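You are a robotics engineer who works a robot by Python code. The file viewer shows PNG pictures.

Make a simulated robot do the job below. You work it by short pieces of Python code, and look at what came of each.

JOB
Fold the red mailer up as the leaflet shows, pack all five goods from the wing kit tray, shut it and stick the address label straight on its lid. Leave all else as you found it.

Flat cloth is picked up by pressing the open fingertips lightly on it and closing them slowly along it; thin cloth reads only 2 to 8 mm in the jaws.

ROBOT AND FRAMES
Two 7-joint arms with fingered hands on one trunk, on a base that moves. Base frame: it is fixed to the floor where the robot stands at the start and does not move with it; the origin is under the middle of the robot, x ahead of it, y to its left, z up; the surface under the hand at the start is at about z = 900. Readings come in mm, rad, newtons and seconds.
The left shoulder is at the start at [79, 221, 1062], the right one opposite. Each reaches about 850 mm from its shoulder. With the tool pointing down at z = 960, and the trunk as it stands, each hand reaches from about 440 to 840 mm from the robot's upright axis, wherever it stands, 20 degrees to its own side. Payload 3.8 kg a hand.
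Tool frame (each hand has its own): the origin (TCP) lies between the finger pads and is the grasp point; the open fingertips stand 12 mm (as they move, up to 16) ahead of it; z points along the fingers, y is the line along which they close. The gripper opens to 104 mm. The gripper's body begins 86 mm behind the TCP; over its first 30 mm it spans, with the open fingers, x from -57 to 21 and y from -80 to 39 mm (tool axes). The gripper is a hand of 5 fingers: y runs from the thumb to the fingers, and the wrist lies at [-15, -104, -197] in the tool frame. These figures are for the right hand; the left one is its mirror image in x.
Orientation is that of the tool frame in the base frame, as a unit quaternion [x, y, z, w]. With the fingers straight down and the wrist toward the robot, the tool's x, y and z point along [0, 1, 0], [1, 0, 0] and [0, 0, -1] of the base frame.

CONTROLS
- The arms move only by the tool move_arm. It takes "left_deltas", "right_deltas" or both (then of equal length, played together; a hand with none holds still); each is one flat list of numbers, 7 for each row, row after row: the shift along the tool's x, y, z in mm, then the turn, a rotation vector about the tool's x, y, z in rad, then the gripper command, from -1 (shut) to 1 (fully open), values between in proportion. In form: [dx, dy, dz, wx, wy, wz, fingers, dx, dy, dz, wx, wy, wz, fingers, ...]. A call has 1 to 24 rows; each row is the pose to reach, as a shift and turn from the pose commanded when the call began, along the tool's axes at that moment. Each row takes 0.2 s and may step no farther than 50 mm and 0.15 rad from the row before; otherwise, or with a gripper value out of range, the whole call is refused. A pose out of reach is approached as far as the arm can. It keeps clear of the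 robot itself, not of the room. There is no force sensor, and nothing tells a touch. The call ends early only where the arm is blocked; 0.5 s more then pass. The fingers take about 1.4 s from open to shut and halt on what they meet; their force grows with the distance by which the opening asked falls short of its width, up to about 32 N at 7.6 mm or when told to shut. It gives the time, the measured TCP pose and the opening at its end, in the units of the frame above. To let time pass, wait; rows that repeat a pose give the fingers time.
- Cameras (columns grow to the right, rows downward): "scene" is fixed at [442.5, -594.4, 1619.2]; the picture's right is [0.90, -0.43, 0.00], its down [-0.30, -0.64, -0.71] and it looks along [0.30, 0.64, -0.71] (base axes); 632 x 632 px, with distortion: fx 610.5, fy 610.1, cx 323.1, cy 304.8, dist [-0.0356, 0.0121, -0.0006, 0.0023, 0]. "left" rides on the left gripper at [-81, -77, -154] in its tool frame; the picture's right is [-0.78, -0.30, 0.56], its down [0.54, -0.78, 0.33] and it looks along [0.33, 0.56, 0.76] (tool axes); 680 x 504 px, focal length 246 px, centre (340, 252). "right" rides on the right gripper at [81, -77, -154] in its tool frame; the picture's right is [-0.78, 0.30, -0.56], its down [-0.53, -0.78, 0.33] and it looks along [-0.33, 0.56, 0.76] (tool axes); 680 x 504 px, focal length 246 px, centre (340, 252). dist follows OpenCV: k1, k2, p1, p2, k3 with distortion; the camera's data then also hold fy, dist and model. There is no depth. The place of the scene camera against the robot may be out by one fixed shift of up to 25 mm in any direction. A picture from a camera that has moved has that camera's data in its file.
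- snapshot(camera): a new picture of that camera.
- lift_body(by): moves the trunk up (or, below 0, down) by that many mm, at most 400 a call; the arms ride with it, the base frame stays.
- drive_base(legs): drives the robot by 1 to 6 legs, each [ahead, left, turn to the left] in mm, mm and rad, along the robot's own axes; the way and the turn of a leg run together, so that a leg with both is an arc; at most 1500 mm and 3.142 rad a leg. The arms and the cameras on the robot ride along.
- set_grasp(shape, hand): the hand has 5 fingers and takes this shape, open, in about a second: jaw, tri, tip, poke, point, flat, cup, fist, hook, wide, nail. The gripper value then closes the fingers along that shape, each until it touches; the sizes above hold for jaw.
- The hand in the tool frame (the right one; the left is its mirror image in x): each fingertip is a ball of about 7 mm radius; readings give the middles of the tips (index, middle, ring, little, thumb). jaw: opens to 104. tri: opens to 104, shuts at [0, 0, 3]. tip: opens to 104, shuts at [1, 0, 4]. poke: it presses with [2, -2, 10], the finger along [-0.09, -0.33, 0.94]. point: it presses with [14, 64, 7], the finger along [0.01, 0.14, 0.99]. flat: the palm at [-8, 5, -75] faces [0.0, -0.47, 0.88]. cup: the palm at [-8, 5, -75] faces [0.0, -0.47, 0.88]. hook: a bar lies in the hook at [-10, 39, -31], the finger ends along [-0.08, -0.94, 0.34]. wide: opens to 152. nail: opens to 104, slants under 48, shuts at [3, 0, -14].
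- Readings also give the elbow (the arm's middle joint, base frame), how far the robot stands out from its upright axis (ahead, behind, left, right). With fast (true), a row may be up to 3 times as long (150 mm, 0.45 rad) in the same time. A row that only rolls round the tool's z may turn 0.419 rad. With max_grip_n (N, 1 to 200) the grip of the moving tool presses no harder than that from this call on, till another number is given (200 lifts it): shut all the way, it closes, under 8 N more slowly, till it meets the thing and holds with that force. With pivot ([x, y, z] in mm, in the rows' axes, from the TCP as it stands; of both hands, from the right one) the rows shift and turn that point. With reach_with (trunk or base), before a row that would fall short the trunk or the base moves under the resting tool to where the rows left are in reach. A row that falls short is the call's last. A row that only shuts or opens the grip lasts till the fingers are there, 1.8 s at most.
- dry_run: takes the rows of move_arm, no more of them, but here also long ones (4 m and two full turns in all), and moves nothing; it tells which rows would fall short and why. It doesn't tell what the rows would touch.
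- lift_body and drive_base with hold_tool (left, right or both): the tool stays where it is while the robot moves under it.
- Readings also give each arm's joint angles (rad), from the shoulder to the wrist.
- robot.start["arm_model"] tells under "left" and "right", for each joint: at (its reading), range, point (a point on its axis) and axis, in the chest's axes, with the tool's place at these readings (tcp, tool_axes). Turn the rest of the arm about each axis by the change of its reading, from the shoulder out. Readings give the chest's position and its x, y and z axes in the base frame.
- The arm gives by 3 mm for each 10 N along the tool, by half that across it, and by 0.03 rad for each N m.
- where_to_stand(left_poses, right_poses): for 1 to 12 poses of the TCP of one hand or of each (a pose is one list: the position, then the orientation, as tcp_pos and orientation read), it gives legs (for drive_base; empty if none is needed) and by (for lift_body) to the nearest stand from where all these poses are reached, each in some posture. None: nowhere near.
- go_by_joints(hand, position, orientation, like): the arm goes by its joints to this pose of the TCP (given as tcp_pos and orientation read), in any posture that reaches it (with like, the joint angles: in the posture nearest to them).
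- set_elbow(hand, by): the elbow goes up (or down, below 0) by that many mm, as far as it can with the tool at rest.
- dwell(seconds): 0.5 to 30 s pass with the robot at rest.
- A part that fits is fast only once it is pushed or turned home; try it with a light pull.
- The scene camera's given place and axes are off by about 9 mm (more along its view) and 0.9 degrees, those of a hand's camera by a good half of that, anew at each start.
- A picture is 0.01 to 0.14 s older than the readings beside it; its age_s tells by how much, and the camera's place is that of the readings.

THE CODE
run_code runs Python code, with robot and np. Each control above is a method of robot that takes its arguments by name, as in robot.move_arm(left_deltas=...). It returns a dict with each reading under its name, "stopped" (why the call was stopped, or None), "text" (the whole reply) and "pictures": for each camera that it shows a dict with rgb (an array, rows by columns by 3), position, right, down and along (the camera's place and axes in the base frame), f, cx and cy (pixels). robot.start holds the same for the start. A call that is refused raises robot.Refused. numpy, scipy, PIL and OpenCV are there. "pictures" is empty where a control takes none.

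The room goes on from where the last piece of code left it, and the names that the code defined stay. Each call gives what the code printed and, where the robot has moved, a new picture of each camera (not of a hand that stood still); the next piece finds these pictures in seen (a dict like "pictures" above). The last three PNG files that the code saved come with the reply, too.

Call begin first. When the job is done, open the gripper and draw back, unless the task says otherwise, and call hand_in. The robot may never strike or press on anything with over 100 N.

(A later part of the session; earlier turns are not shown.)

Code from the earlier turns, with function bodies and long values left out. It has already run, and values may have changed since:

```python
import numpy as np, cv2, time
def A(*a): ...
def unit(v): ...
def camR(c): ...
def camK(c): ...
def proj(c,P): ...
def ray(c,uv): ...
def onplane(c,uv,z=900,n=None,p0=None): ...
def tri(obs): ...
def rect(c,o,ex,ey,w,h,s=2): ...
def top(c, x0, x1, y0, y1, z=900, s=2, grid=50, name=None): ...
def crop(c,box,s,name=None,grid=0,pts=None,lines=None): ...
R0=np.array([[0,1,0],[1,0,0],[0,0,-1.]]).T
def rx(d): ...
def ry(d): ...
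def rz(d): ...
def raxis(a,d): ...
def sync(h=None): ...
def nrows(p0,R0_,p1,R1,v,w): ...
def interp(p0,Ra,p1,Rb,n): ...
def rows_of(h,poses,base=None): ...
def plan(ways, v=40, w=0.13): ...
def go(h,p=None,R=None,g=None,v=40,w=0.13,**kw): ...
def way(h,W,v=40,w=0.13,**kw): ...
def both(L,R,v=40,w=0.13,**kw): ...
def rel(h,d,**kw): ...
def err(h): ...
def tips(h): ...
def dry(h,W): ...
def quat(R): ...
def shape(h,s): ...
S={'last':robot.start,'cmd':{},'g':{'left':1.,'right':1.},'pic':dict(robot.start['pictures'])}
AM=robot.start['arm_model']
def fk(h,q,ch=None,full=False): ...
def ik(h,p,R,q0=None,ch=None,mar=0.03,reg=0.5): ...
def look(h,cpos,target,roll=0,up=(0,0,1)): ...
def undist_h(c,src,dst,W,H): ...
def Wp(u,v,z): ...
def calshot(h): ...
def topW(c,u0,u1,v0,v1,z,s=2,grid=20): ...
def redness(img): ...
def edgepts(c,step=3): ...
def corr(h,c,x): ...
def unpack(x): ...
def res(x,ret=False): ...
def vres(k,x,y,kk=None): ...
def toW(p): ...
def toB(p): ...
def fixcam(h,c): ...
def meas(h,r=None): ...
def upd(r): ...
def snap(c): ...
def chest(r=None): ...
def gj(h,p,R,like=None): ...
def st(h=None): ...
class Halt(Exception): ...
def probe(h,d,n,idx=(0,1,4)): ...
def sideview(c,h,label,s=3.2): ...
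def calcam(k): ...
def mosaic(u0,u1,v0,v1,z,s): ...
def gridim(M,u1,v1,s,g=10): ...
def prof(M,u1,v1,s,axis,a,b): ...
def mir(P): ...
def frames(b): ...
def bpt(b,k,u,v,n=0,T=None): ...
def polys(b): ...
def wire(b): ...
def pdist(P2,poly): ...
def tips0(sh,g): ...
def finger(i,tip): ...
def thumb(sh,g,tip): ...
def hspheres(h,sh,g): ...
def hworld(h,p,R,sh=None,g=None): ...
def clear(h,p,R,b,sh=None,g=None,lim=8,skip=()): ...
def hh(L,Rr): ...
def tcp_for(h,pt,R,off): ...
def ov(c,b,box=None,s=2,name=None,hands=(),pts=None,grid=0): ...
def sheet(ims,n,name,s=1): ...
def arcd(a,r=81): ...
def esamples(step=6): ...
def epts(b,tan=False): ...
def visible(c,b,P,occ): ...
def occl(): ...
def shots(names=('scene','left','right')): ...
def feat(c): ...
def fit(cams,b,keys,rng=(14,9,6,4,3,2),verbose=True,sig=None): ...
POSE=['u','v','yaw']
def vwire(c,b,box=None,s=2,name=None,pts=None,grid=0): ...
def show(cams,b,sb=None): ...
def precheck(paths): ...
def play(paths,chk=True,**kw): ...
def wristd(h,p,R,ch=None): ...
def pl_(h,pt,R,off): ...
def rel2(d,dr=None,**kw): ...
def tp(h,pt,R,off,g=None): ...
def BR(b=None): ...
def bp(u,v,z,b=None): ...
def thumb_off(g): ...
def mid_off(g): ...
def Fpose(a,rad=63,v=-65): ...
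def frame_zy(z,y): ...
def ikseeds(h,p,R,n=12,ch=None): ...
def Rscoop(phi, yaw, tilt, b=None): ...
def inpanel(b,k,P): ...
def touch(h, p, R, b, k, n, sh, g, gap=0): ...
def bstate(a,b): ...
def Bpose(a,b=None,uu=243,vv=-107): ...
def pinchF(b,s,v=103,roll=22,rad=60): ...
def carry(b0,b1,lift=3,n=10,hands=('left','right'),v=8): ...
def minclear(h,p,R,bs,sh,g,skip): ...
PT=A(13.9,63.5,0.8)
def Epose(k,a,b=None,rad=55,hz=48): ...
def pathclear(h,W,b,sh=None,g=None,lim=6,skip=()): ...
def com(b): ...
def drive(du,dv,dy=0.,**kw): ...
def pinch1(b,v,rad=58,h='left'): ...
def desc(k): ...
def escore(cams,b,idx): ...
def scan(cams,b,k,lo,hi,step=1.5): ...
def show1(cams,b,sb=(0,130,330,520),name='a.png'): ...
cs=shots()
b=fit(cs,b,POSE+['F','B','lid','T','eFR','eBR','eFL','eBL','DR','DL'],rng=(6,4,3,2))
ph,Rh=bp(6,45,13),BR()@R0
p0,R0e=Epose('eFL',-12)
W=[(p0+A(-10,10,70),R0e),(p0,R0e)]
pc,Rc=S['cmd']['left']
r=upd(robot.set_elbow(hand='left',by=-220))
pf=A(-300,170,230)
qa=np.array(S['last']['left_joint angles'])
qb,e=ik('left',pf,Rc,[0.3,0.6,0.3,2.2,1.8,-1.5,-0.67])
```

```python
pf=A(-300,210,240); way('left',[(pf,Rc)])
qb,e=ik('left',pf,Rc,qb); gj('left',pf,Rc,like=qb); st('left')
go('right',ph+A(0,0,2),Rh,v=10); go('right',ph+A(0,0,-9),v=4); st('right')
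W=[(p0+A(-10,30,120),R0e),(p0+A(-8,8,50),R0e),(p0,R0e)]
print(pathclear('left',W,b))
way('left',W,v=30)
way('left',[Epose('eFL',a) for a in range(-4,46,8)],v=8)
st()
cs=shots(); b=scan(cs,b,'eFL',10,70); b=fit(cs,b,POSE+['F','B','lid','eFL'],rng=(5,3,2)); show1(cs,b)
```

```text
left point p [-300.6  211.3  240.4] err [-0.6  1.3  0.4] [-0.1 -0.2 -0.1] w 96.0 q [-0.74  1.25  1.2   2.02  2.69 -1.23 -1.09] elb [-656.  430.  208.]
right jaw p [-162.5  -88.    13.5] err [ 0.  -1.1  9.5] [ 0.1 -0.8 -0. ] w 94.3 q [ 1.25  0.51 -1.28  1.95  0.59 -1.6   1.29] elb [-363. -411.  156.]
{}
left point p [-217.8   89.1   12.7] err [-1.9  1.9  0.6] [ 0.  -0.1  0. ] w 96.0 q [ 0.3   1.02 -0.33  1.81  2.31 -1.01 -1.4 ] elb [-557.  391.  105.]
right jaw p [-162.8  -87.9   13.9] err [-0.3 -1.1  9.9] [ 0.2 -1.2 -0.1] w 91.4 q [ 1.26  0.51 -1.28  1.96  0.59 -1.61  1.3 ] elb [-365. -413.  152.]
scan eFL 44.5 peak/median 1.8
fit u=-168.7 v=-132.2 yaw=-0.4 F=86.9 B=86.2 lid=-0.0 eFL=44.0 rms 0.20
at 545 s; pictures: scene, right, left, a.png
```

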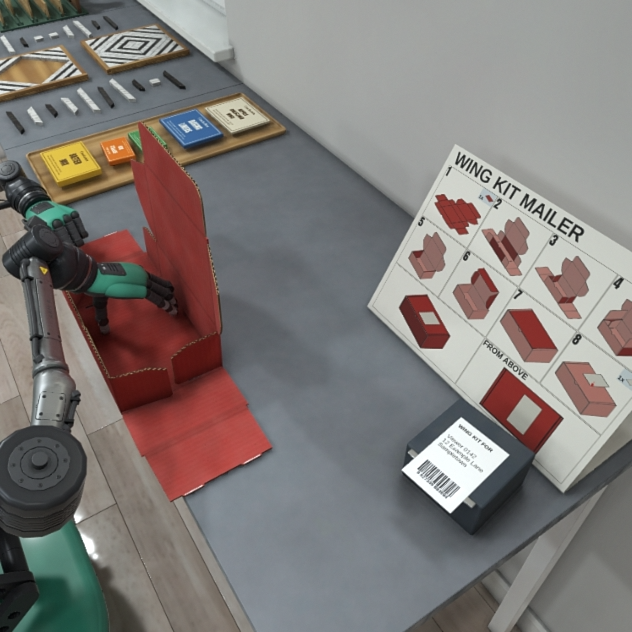

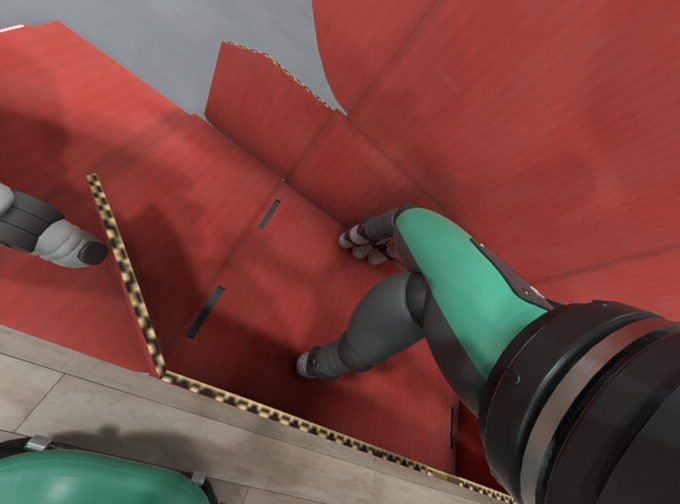

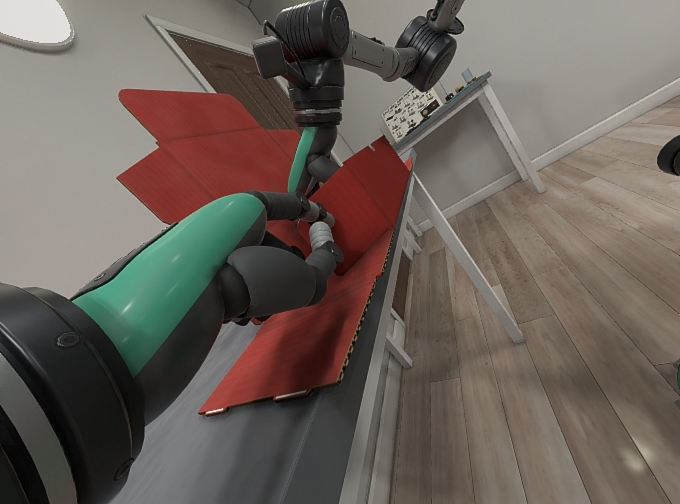

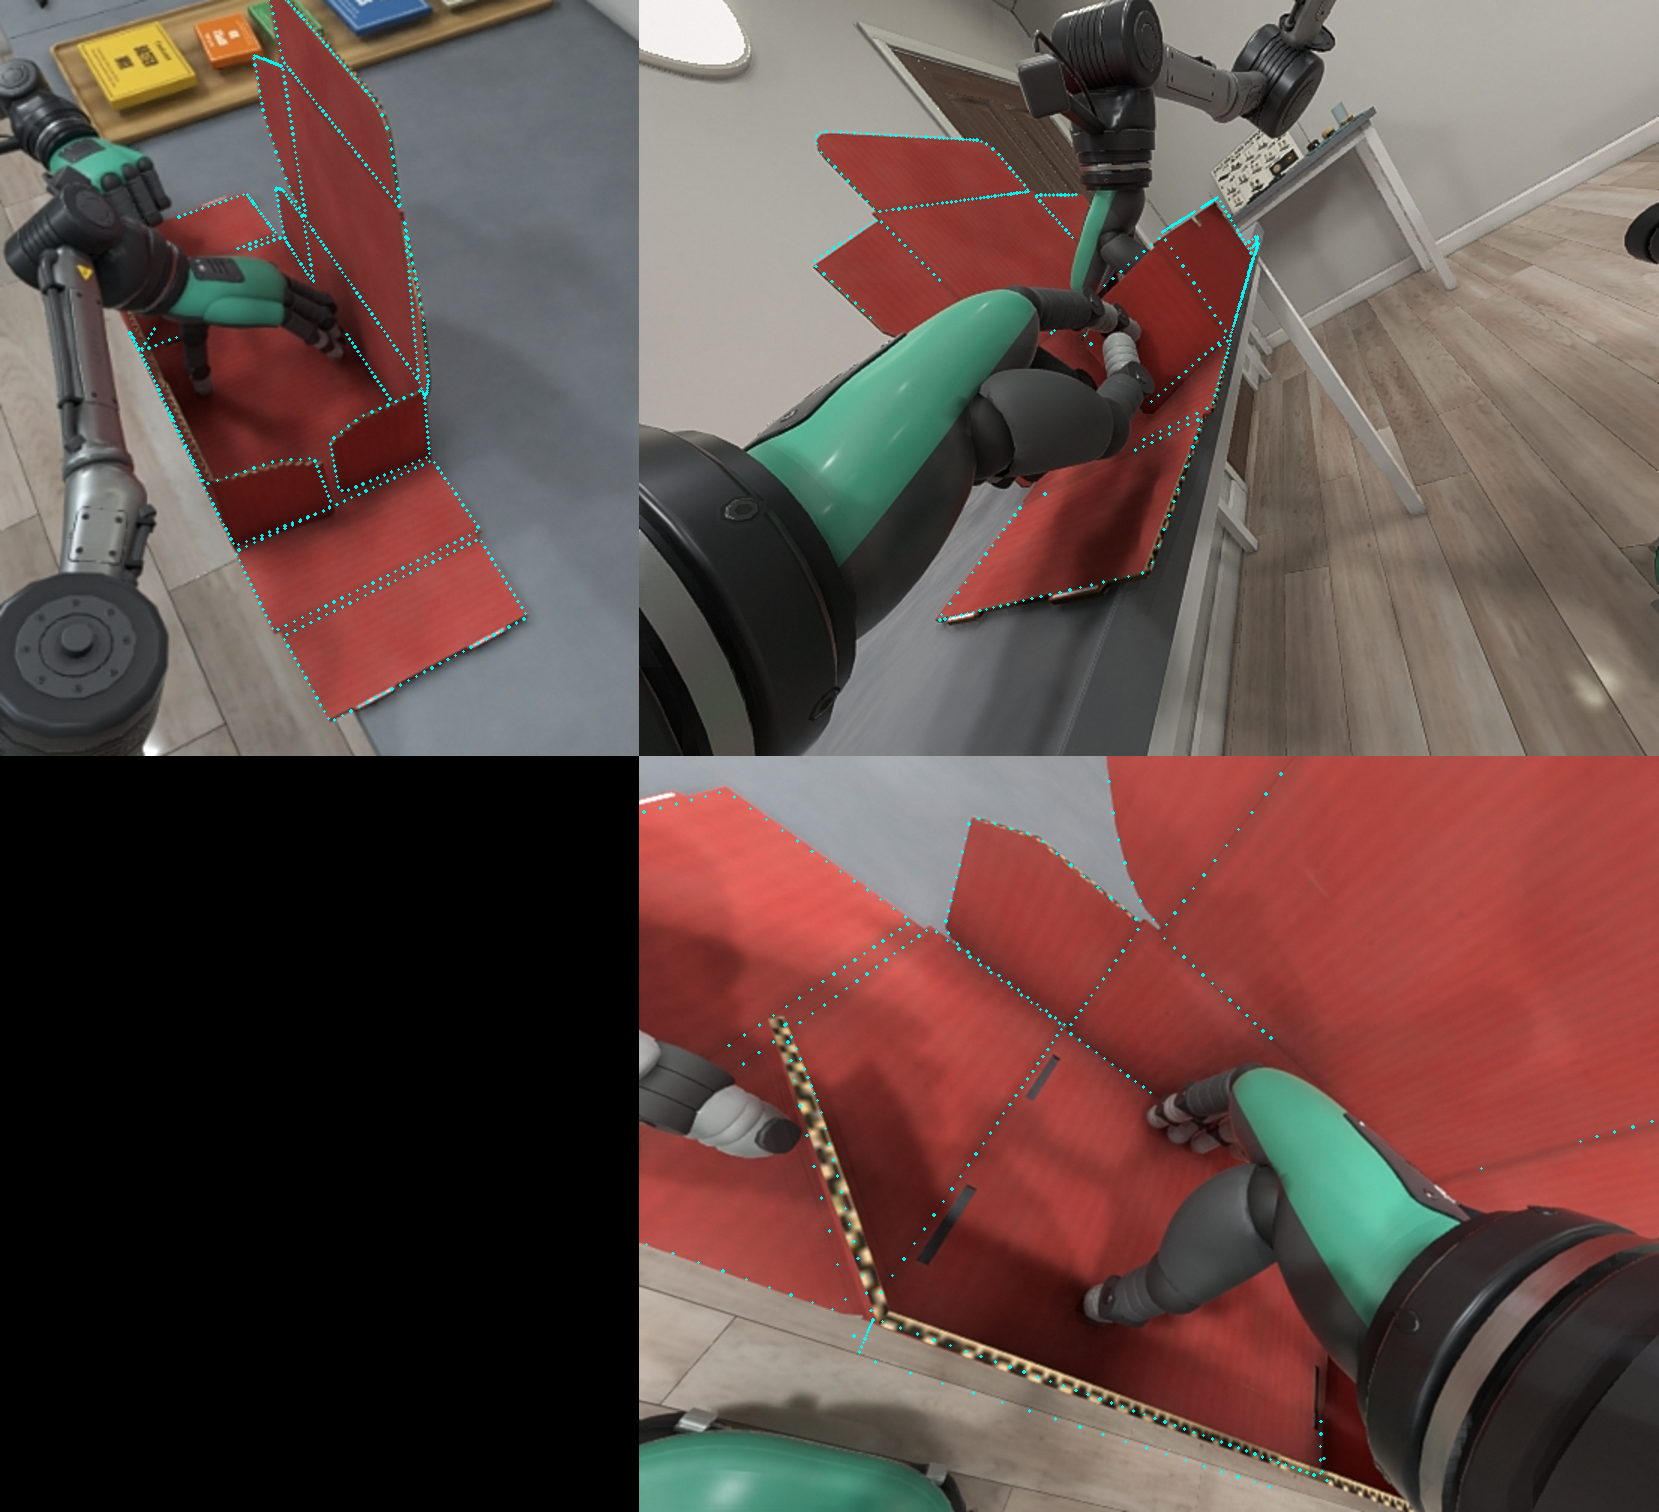

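```python
b=scan(cs,b,'F',82,96,1)
for a in [90,130]:
    p,R=Epose('eFL',a,hz=42); print(clear('left',p,R,dict(b,eFL=a),'point',1,lim=12),hh((p,R,'point',1),(*meas('right'),'jaw',0.85)))
way('left',[Epose('eFL',a,hz=44) for a in list(range(52,125,8))+[130]],v=8)
c1=shots(('scene','right')); bb=scan(c1,b,'F',75,95,1); bb=scan(c1,bb,'eFL',105,145)
way('left',[Epose('eFL',a,hz=44) for a in [120,105,90,78,68]],v=10)
cs=shots(); b=scan(cs,b,'F',78,95,1); b=scan(cs,b,'eFL',70,100,1); b=fit(cs,b,POSE+['F','B','lid','eFL'],rng=(4,3,2)); show1(cs,b)
```

```text
scan F 92.0 peak/median 1.2
{'eFL': ('idx3', 0.5)} (69.2, 'idx3', 'th1')
{'eFL': ('idx3', -2.3)} (32.7, 'idx3', 'th1')
scan F 86.0 peak/median 2.9
scan eFL 129.0 peak/median 2.5
scan F 85.0 peak/median 1.2
scan eFL 88.0 peak/median 2.0
fit u=-168.6 v=-132.3 yaw=-0.4 F=84.5 B=86.3 lid=-0.2 eFL=88.3 rms 0.20
at 553 s; pictures: scene, left, a.png
```

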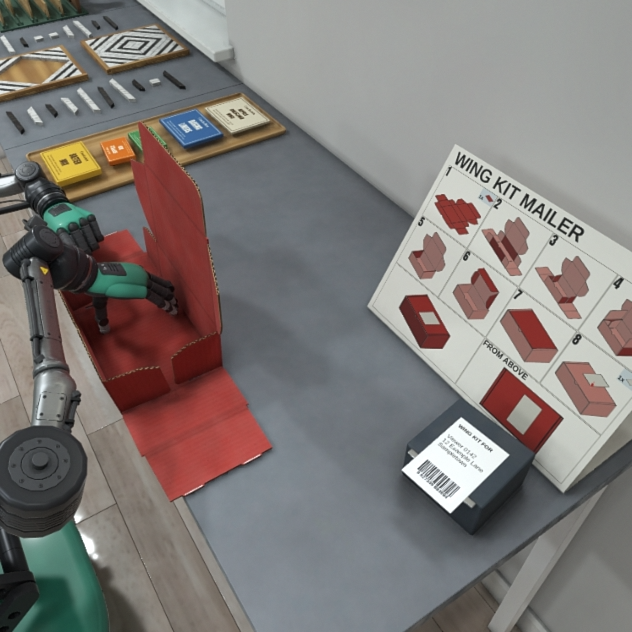

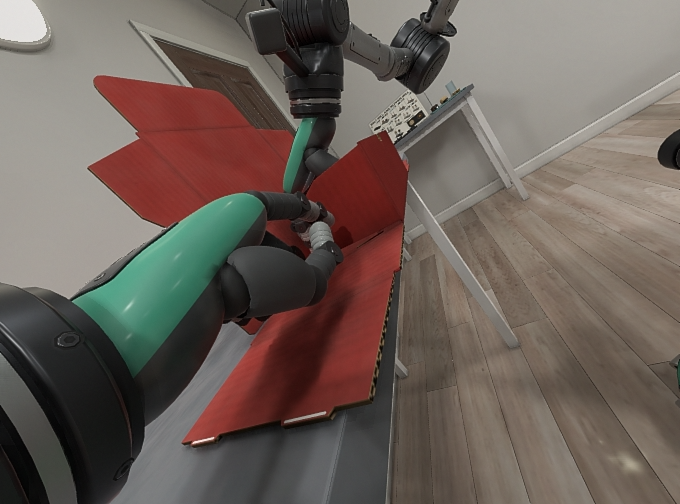

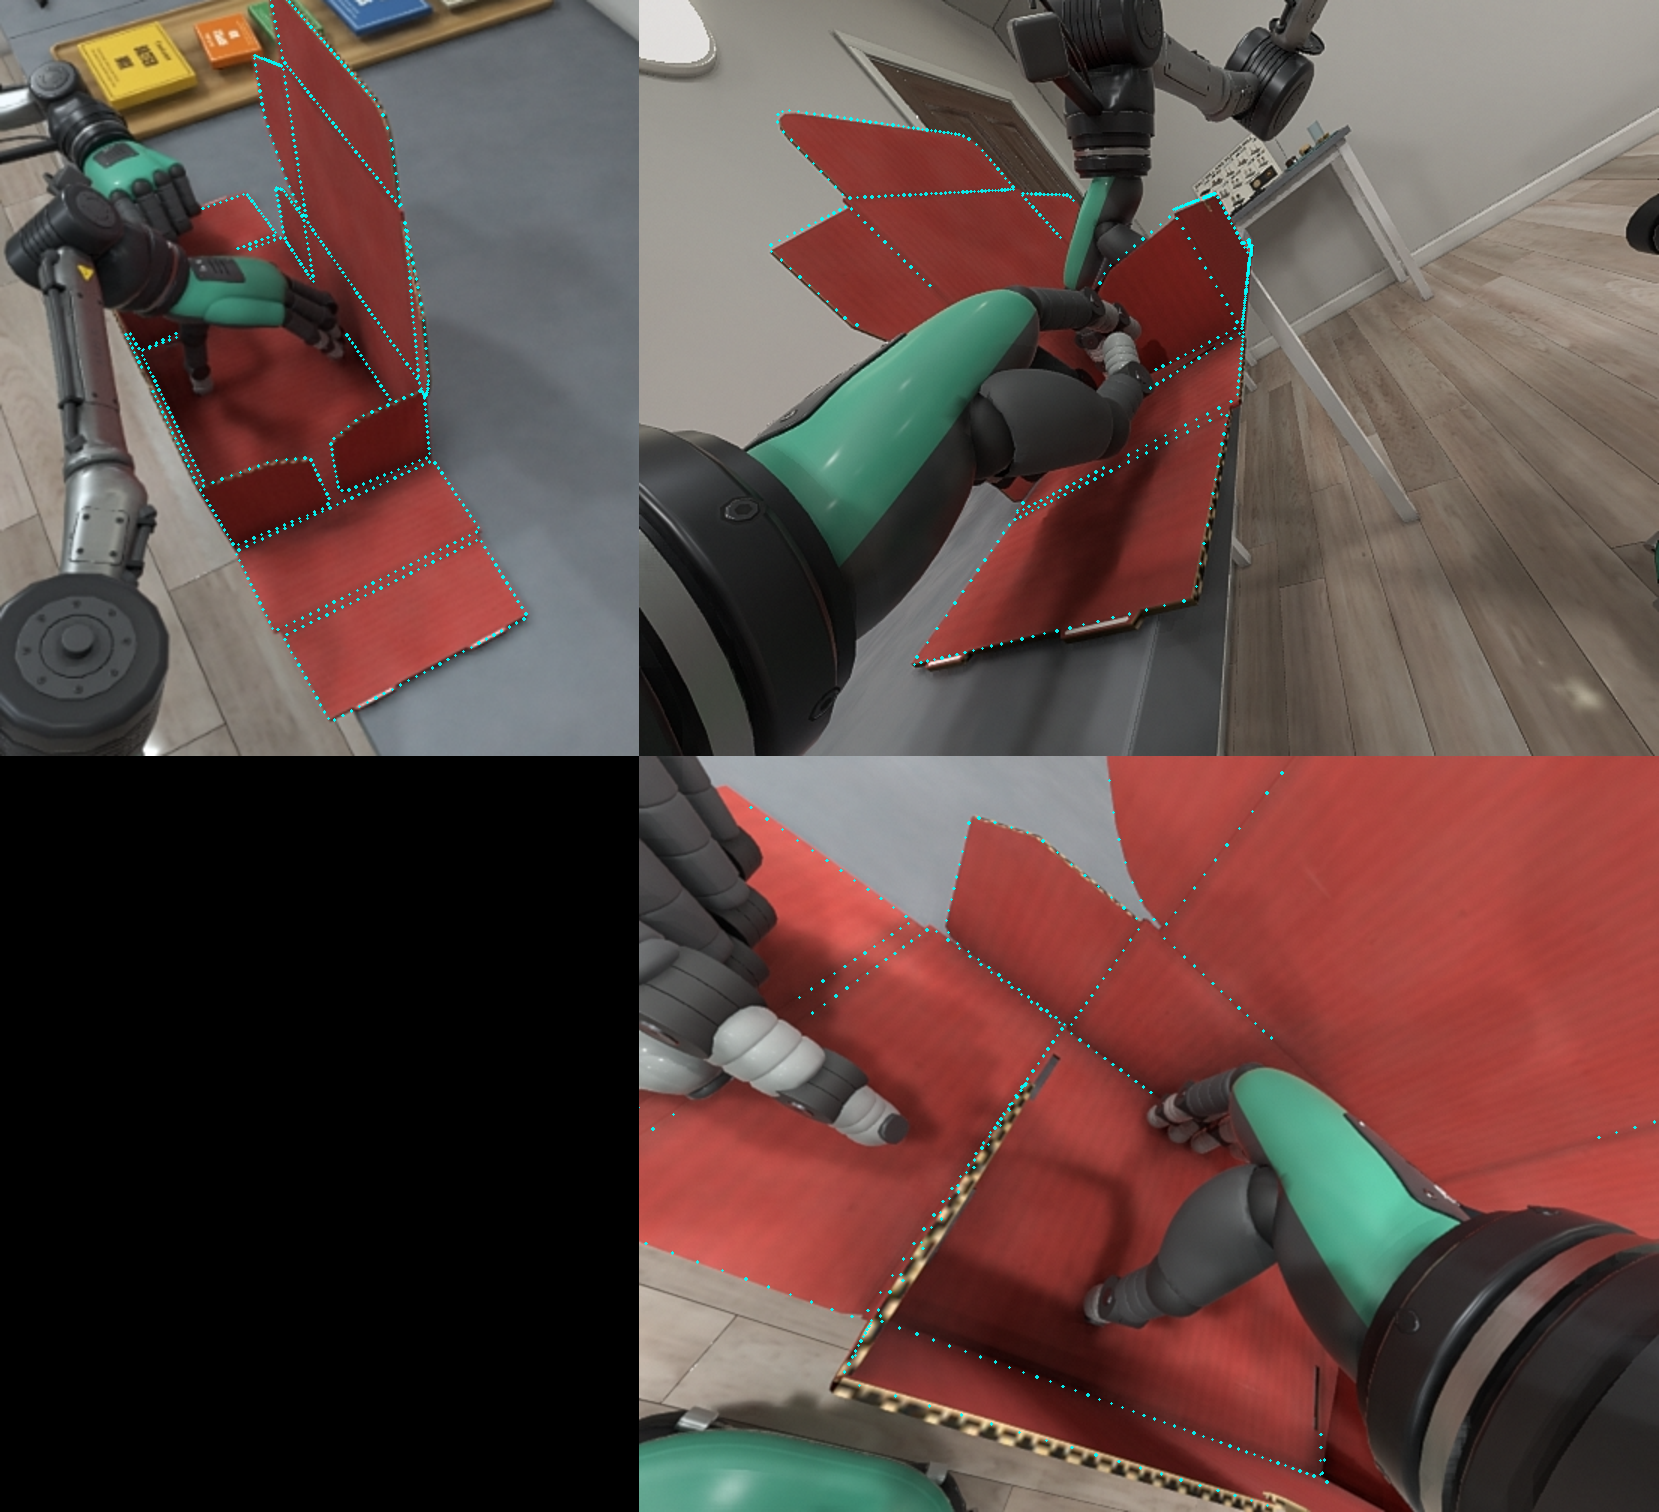

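```python
BX=dict(b); BX['B']=88
p0,R0e=Epose('eBL',-12,hz=46)
pc=S['cmd']['left'][0]
W=[(pc+A(0,25,10),),(A(pc[0]+30,p0[1]+45,60),R0e),(p0+A(8,45,50),R0e),(p0+A(5,10,10),R0e),(p0,R0e)]
print(pathclear('left',W,b,lim=12))
way('left',W,v=25)
way('left',[Epose('eBL',a,hz=46) for a in range(-4,46,8)],v=8)
cs=shots(); b=scan(cs,b,'B',82,96,1); b=scan(cs,b,'eBL',10,70); b=fit(cs,b,POSE+['F','B','lid','eBL'],rng=(5,3,2)); show1(cs,b); st()
```

```text
{'eBL': ('th3', 11.3, '20/21')}
scan B 92.0 peak/median 4.0
scan eBL 43.0 peak/median 3.1
fit u=-168.7 v=-132.2 yaw=-0.3 F=84.3 B=92.0 lid=0.0 eBL=43.5 rms 0.18
left point p [-106.    84.6    9.7] err [ 0.1 -0.4  0.3] [ 0.1 -0.2  0.1] w 96.0 q [ 0.87  0.66 -0.58  1.13  2.18 -1.39 -1.48] elb [-434.  312.   99.]
right jaw p [-162.1  -88.9   12.7] err [ 0.5 -2.1  8.7] [ 0.2 -1.2 -0.1] w 89.0 q [ 1.26  0.51 -1.28  1.96  0.59 -1.61  1.29] elb [-364. -412.  151.]
at 559 s; pictures: scene, left, a.png
```

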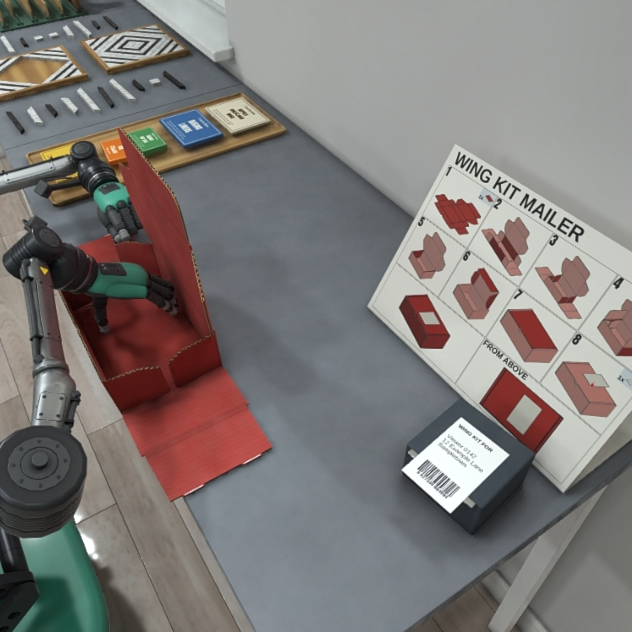

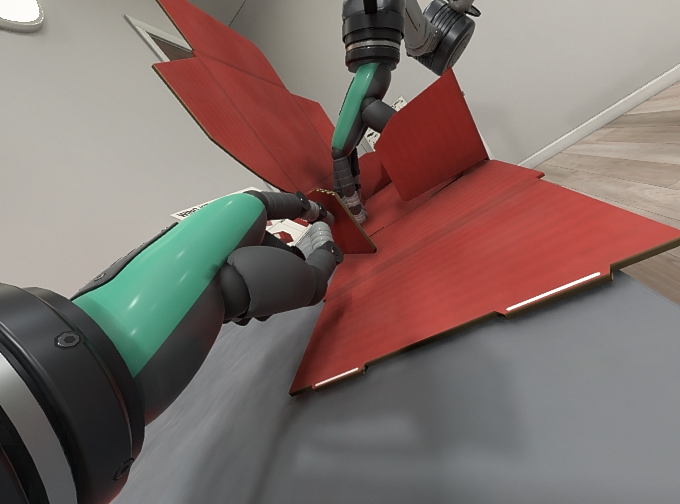

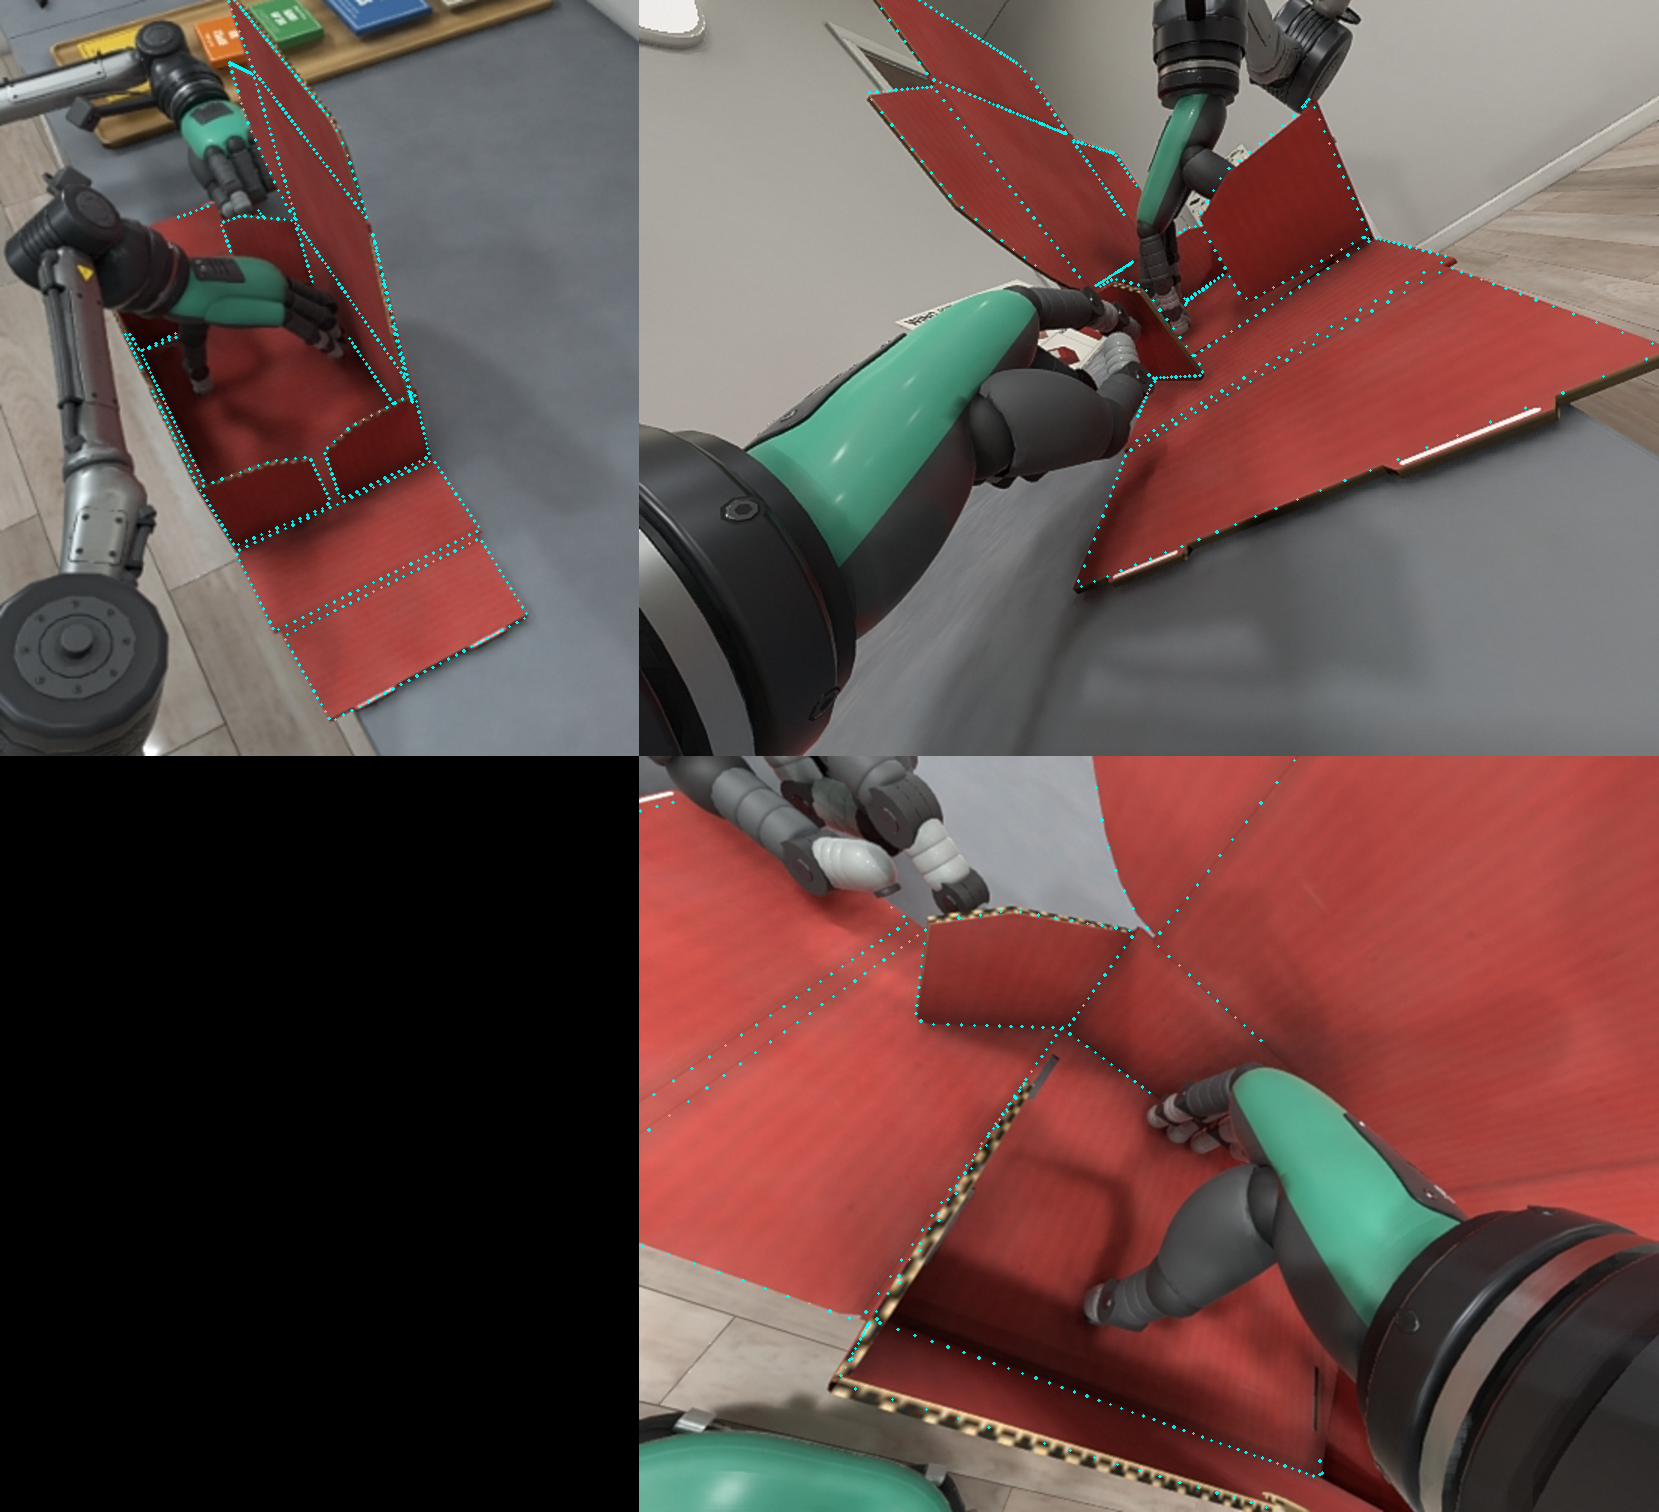

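```python
BX['B']=90
way('left',[Epose('eBL',a,hz=44) for a in list(range(52,125,8))+[129]],v=8)
c1=shots(('scene','right')); bb=scan(c1,b,'B',75,95,1); bb=scan(c1,bb,'eBL',105,145)
way('left',[Epose('eBL',a,hz=44) for a in [120,105,90,78,68]],v=10)
cs=shots(); b=scan(cs,b,'B',78,95,1); b=scan(cs,b,'eBL',70,100,1); b=fit(cs,b,POSE+['F','B','lid','eBL','eFL'],rng=(4,3,2)); show1(cs,b)
```

```text
scan B 91.0 peak/median 4.0
scan eBL 127.5 peak/median 2.9
scan B 87.0 peak/median 4.8
scan eBL 88.0 peak/median 1.8
fit u=-168.1 v=-132.1 yaw=-0.4 F=83.9 B=87.6 lid=-0.5 eBL=87.9 eFL=87.6 rms 0.20
at 566 s; pictures: scene, left, a.png
```

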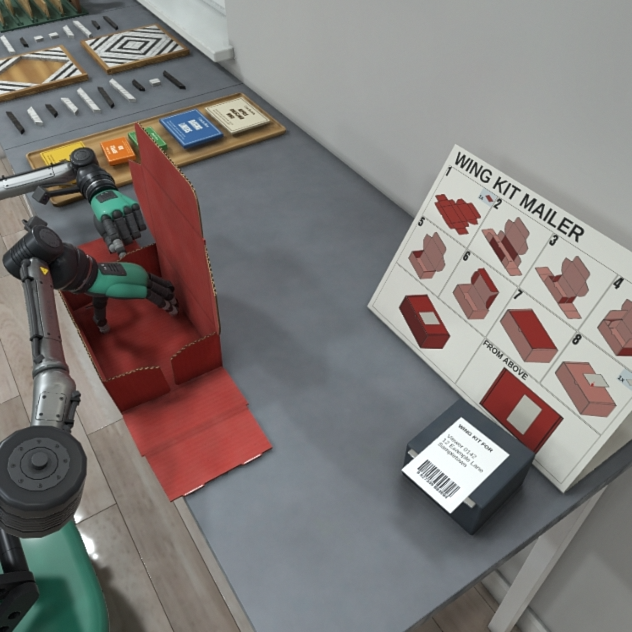

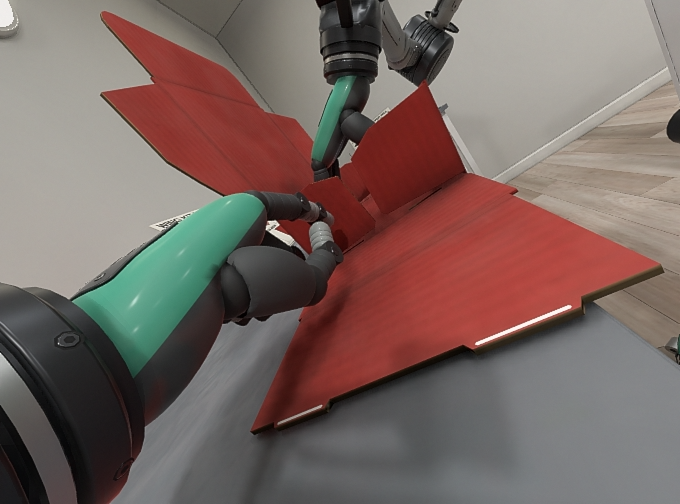

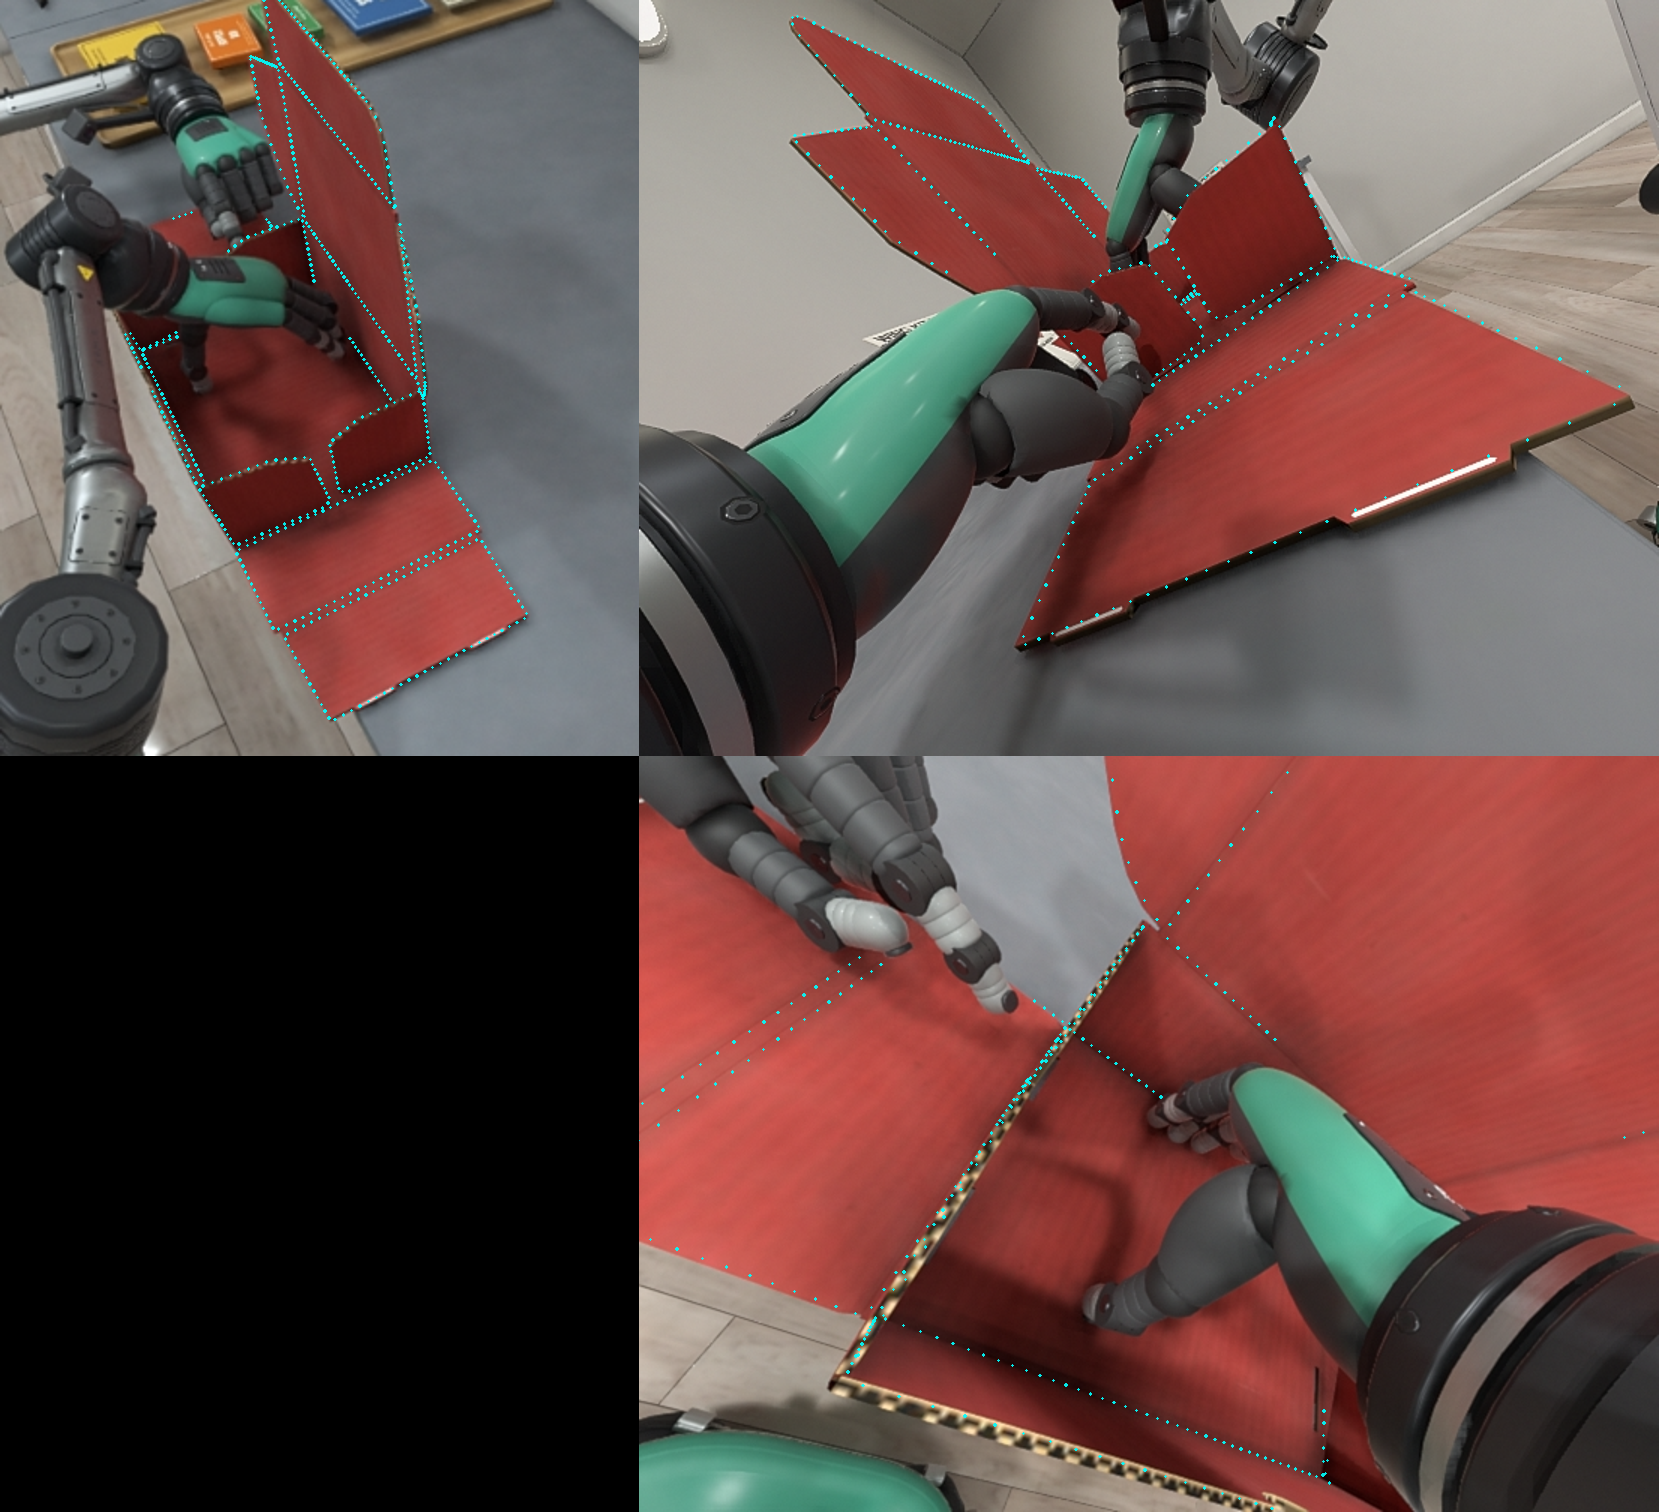

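```python
BX=dict(b)
def Spose(s,a,b=None,rad=68,uin=11,gap=8.5,pitch=-78,yaw=22):
    b=b or BX; h='left' if s>0 else 'right'; k='SL' if s>0 else 'SR'
    R=BR(b)@rz(-s*yaw)@ry(pitch)@R0; bb=dict(b); bb[k]=a
    return tcp_for(h,bpt(bb,k,-82.6+uin,s*(125.3+rad),-gap),R,PT),R
for a in [-10,0,20,45,70,90]:
    p,R=Spose(1,a); bb=dict(b,SL=max(a,0)); print(a,p.round(0),wristd('left',p,R),clear('left',p,R,bb,'point',1,lim=12),hh((p,R,'point',1),(*meas('right'),'jaw',0.85)))
p0,Rs=Spose(1,-10); pc,Rc=S['cmd']['left']
W=[(pc+A(-10,30,50),Rc),(A(-250,130,70),rz(-60)@ry(-50)@R0),(p0+A(-70,30,60),Rs),(p0+A(-50,15,0),Rs),(p0,Rs)]
print(pathclear('left',W,b,lim=12))
r=dry('left',W+[Spose(1,a) for a in (30,60,90)])
print(Spose(1,0)[0]+Rs@A(-13.9,63.5,0.8))
```

```text
-10 [-246.   77.  -80.] 437 {'SL': ('idx2', 10.6)} (136.8, 'idx3', 'th3')
0 [-246.   80.  -68.] 427 {'SL': ('idx3', -0.5), 'PL': ('idx2', 3.9), 'IL': ('idx2', 8.8)} (137.7, 'idx3', 'th3')
20 [-246.   79.  -44.] 405 {'SL': ('idx3', 0.5), 'PL': ('idx3', 4.9), 'IL': ('idx2', 9.8)} (135.3, 'idx3', 'th3')
45 [-246.   66.  -17.] 381 {'SL': ('idx3', 0.5), 'PL': ('idx3', 6.3), 'IL': ('idx3', 11.9)} (106.6, 'idx3', 'cam')
70 [-246.   43.    2.] 364 {'SL': ('idx3', 0.5), 'PL': ('idx3', 7.7)} (80.7, 'idx3', 'cam')
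90 [-246.   20.    9.] 359 {'F': ('idx3', 9.3), 'eFL': ('idx3', 2.6), 'SL': ('idx3', 0.5), 'PL': ('idx3', 7.7)} (68.5, 'idx3', 'cam')
{'SL': ('idx2', 10.6, '30/31')}
every row is in reach
left fingertips at the last pose, as now bent (base frame): [[379.0, 252.0, 970.0], [317.0, 293.0, 914.0], [314.0, 308.0, 912.0], [314.0, 322.0, 913.0], [346.0, 256.0, 945.0]]
[-238.248   61.745   -6.   ]
at 568 s; pictures: scene
```

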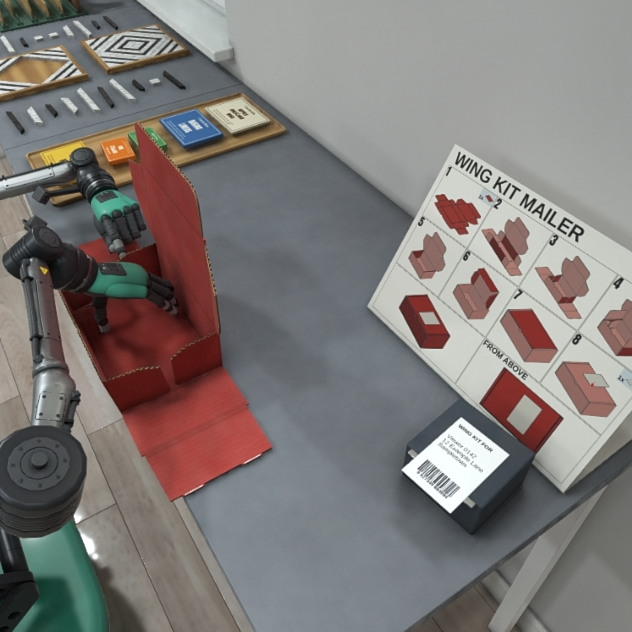

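```python
p0,Rs=Spose(1,-8,uin=9.5)
way('left',W[:3]+[(p0+A(-50,15,0),Rs),(p0+A(-14,0,0),Rs)],v=30)
st('left'); print(tips('left')[0])
cs=shots(); b=fit(cs,b,POSE+['F','B','lid'],rng=(4,3,2)); show1(cs,b)
edge=np.array([[-228,v,z] for z in (0,) for v in np.arange(-100,300,10)])
crop(cs[1],(200,100,500,330),4,'b.png',pts=edge)
```

```text
left point p [-261.7   79.3  -77.9] err [-0.3  1.2 -0.6] [ 0.1 -0.2 -0.1] w 96.0 q [-0.46 -0.04  0.11  1.82  2.58 -0.93 -2.52] elb [-748.  138.    2.]
[-255.36    62.011  -15.973]
fit u=-168.3 v=-131.9 yaw=-0.4 F=84.1 B=87.5 lid=-0.3 rms 0.16
at 575 s; pictures: scene, left, a.png, b.png
```

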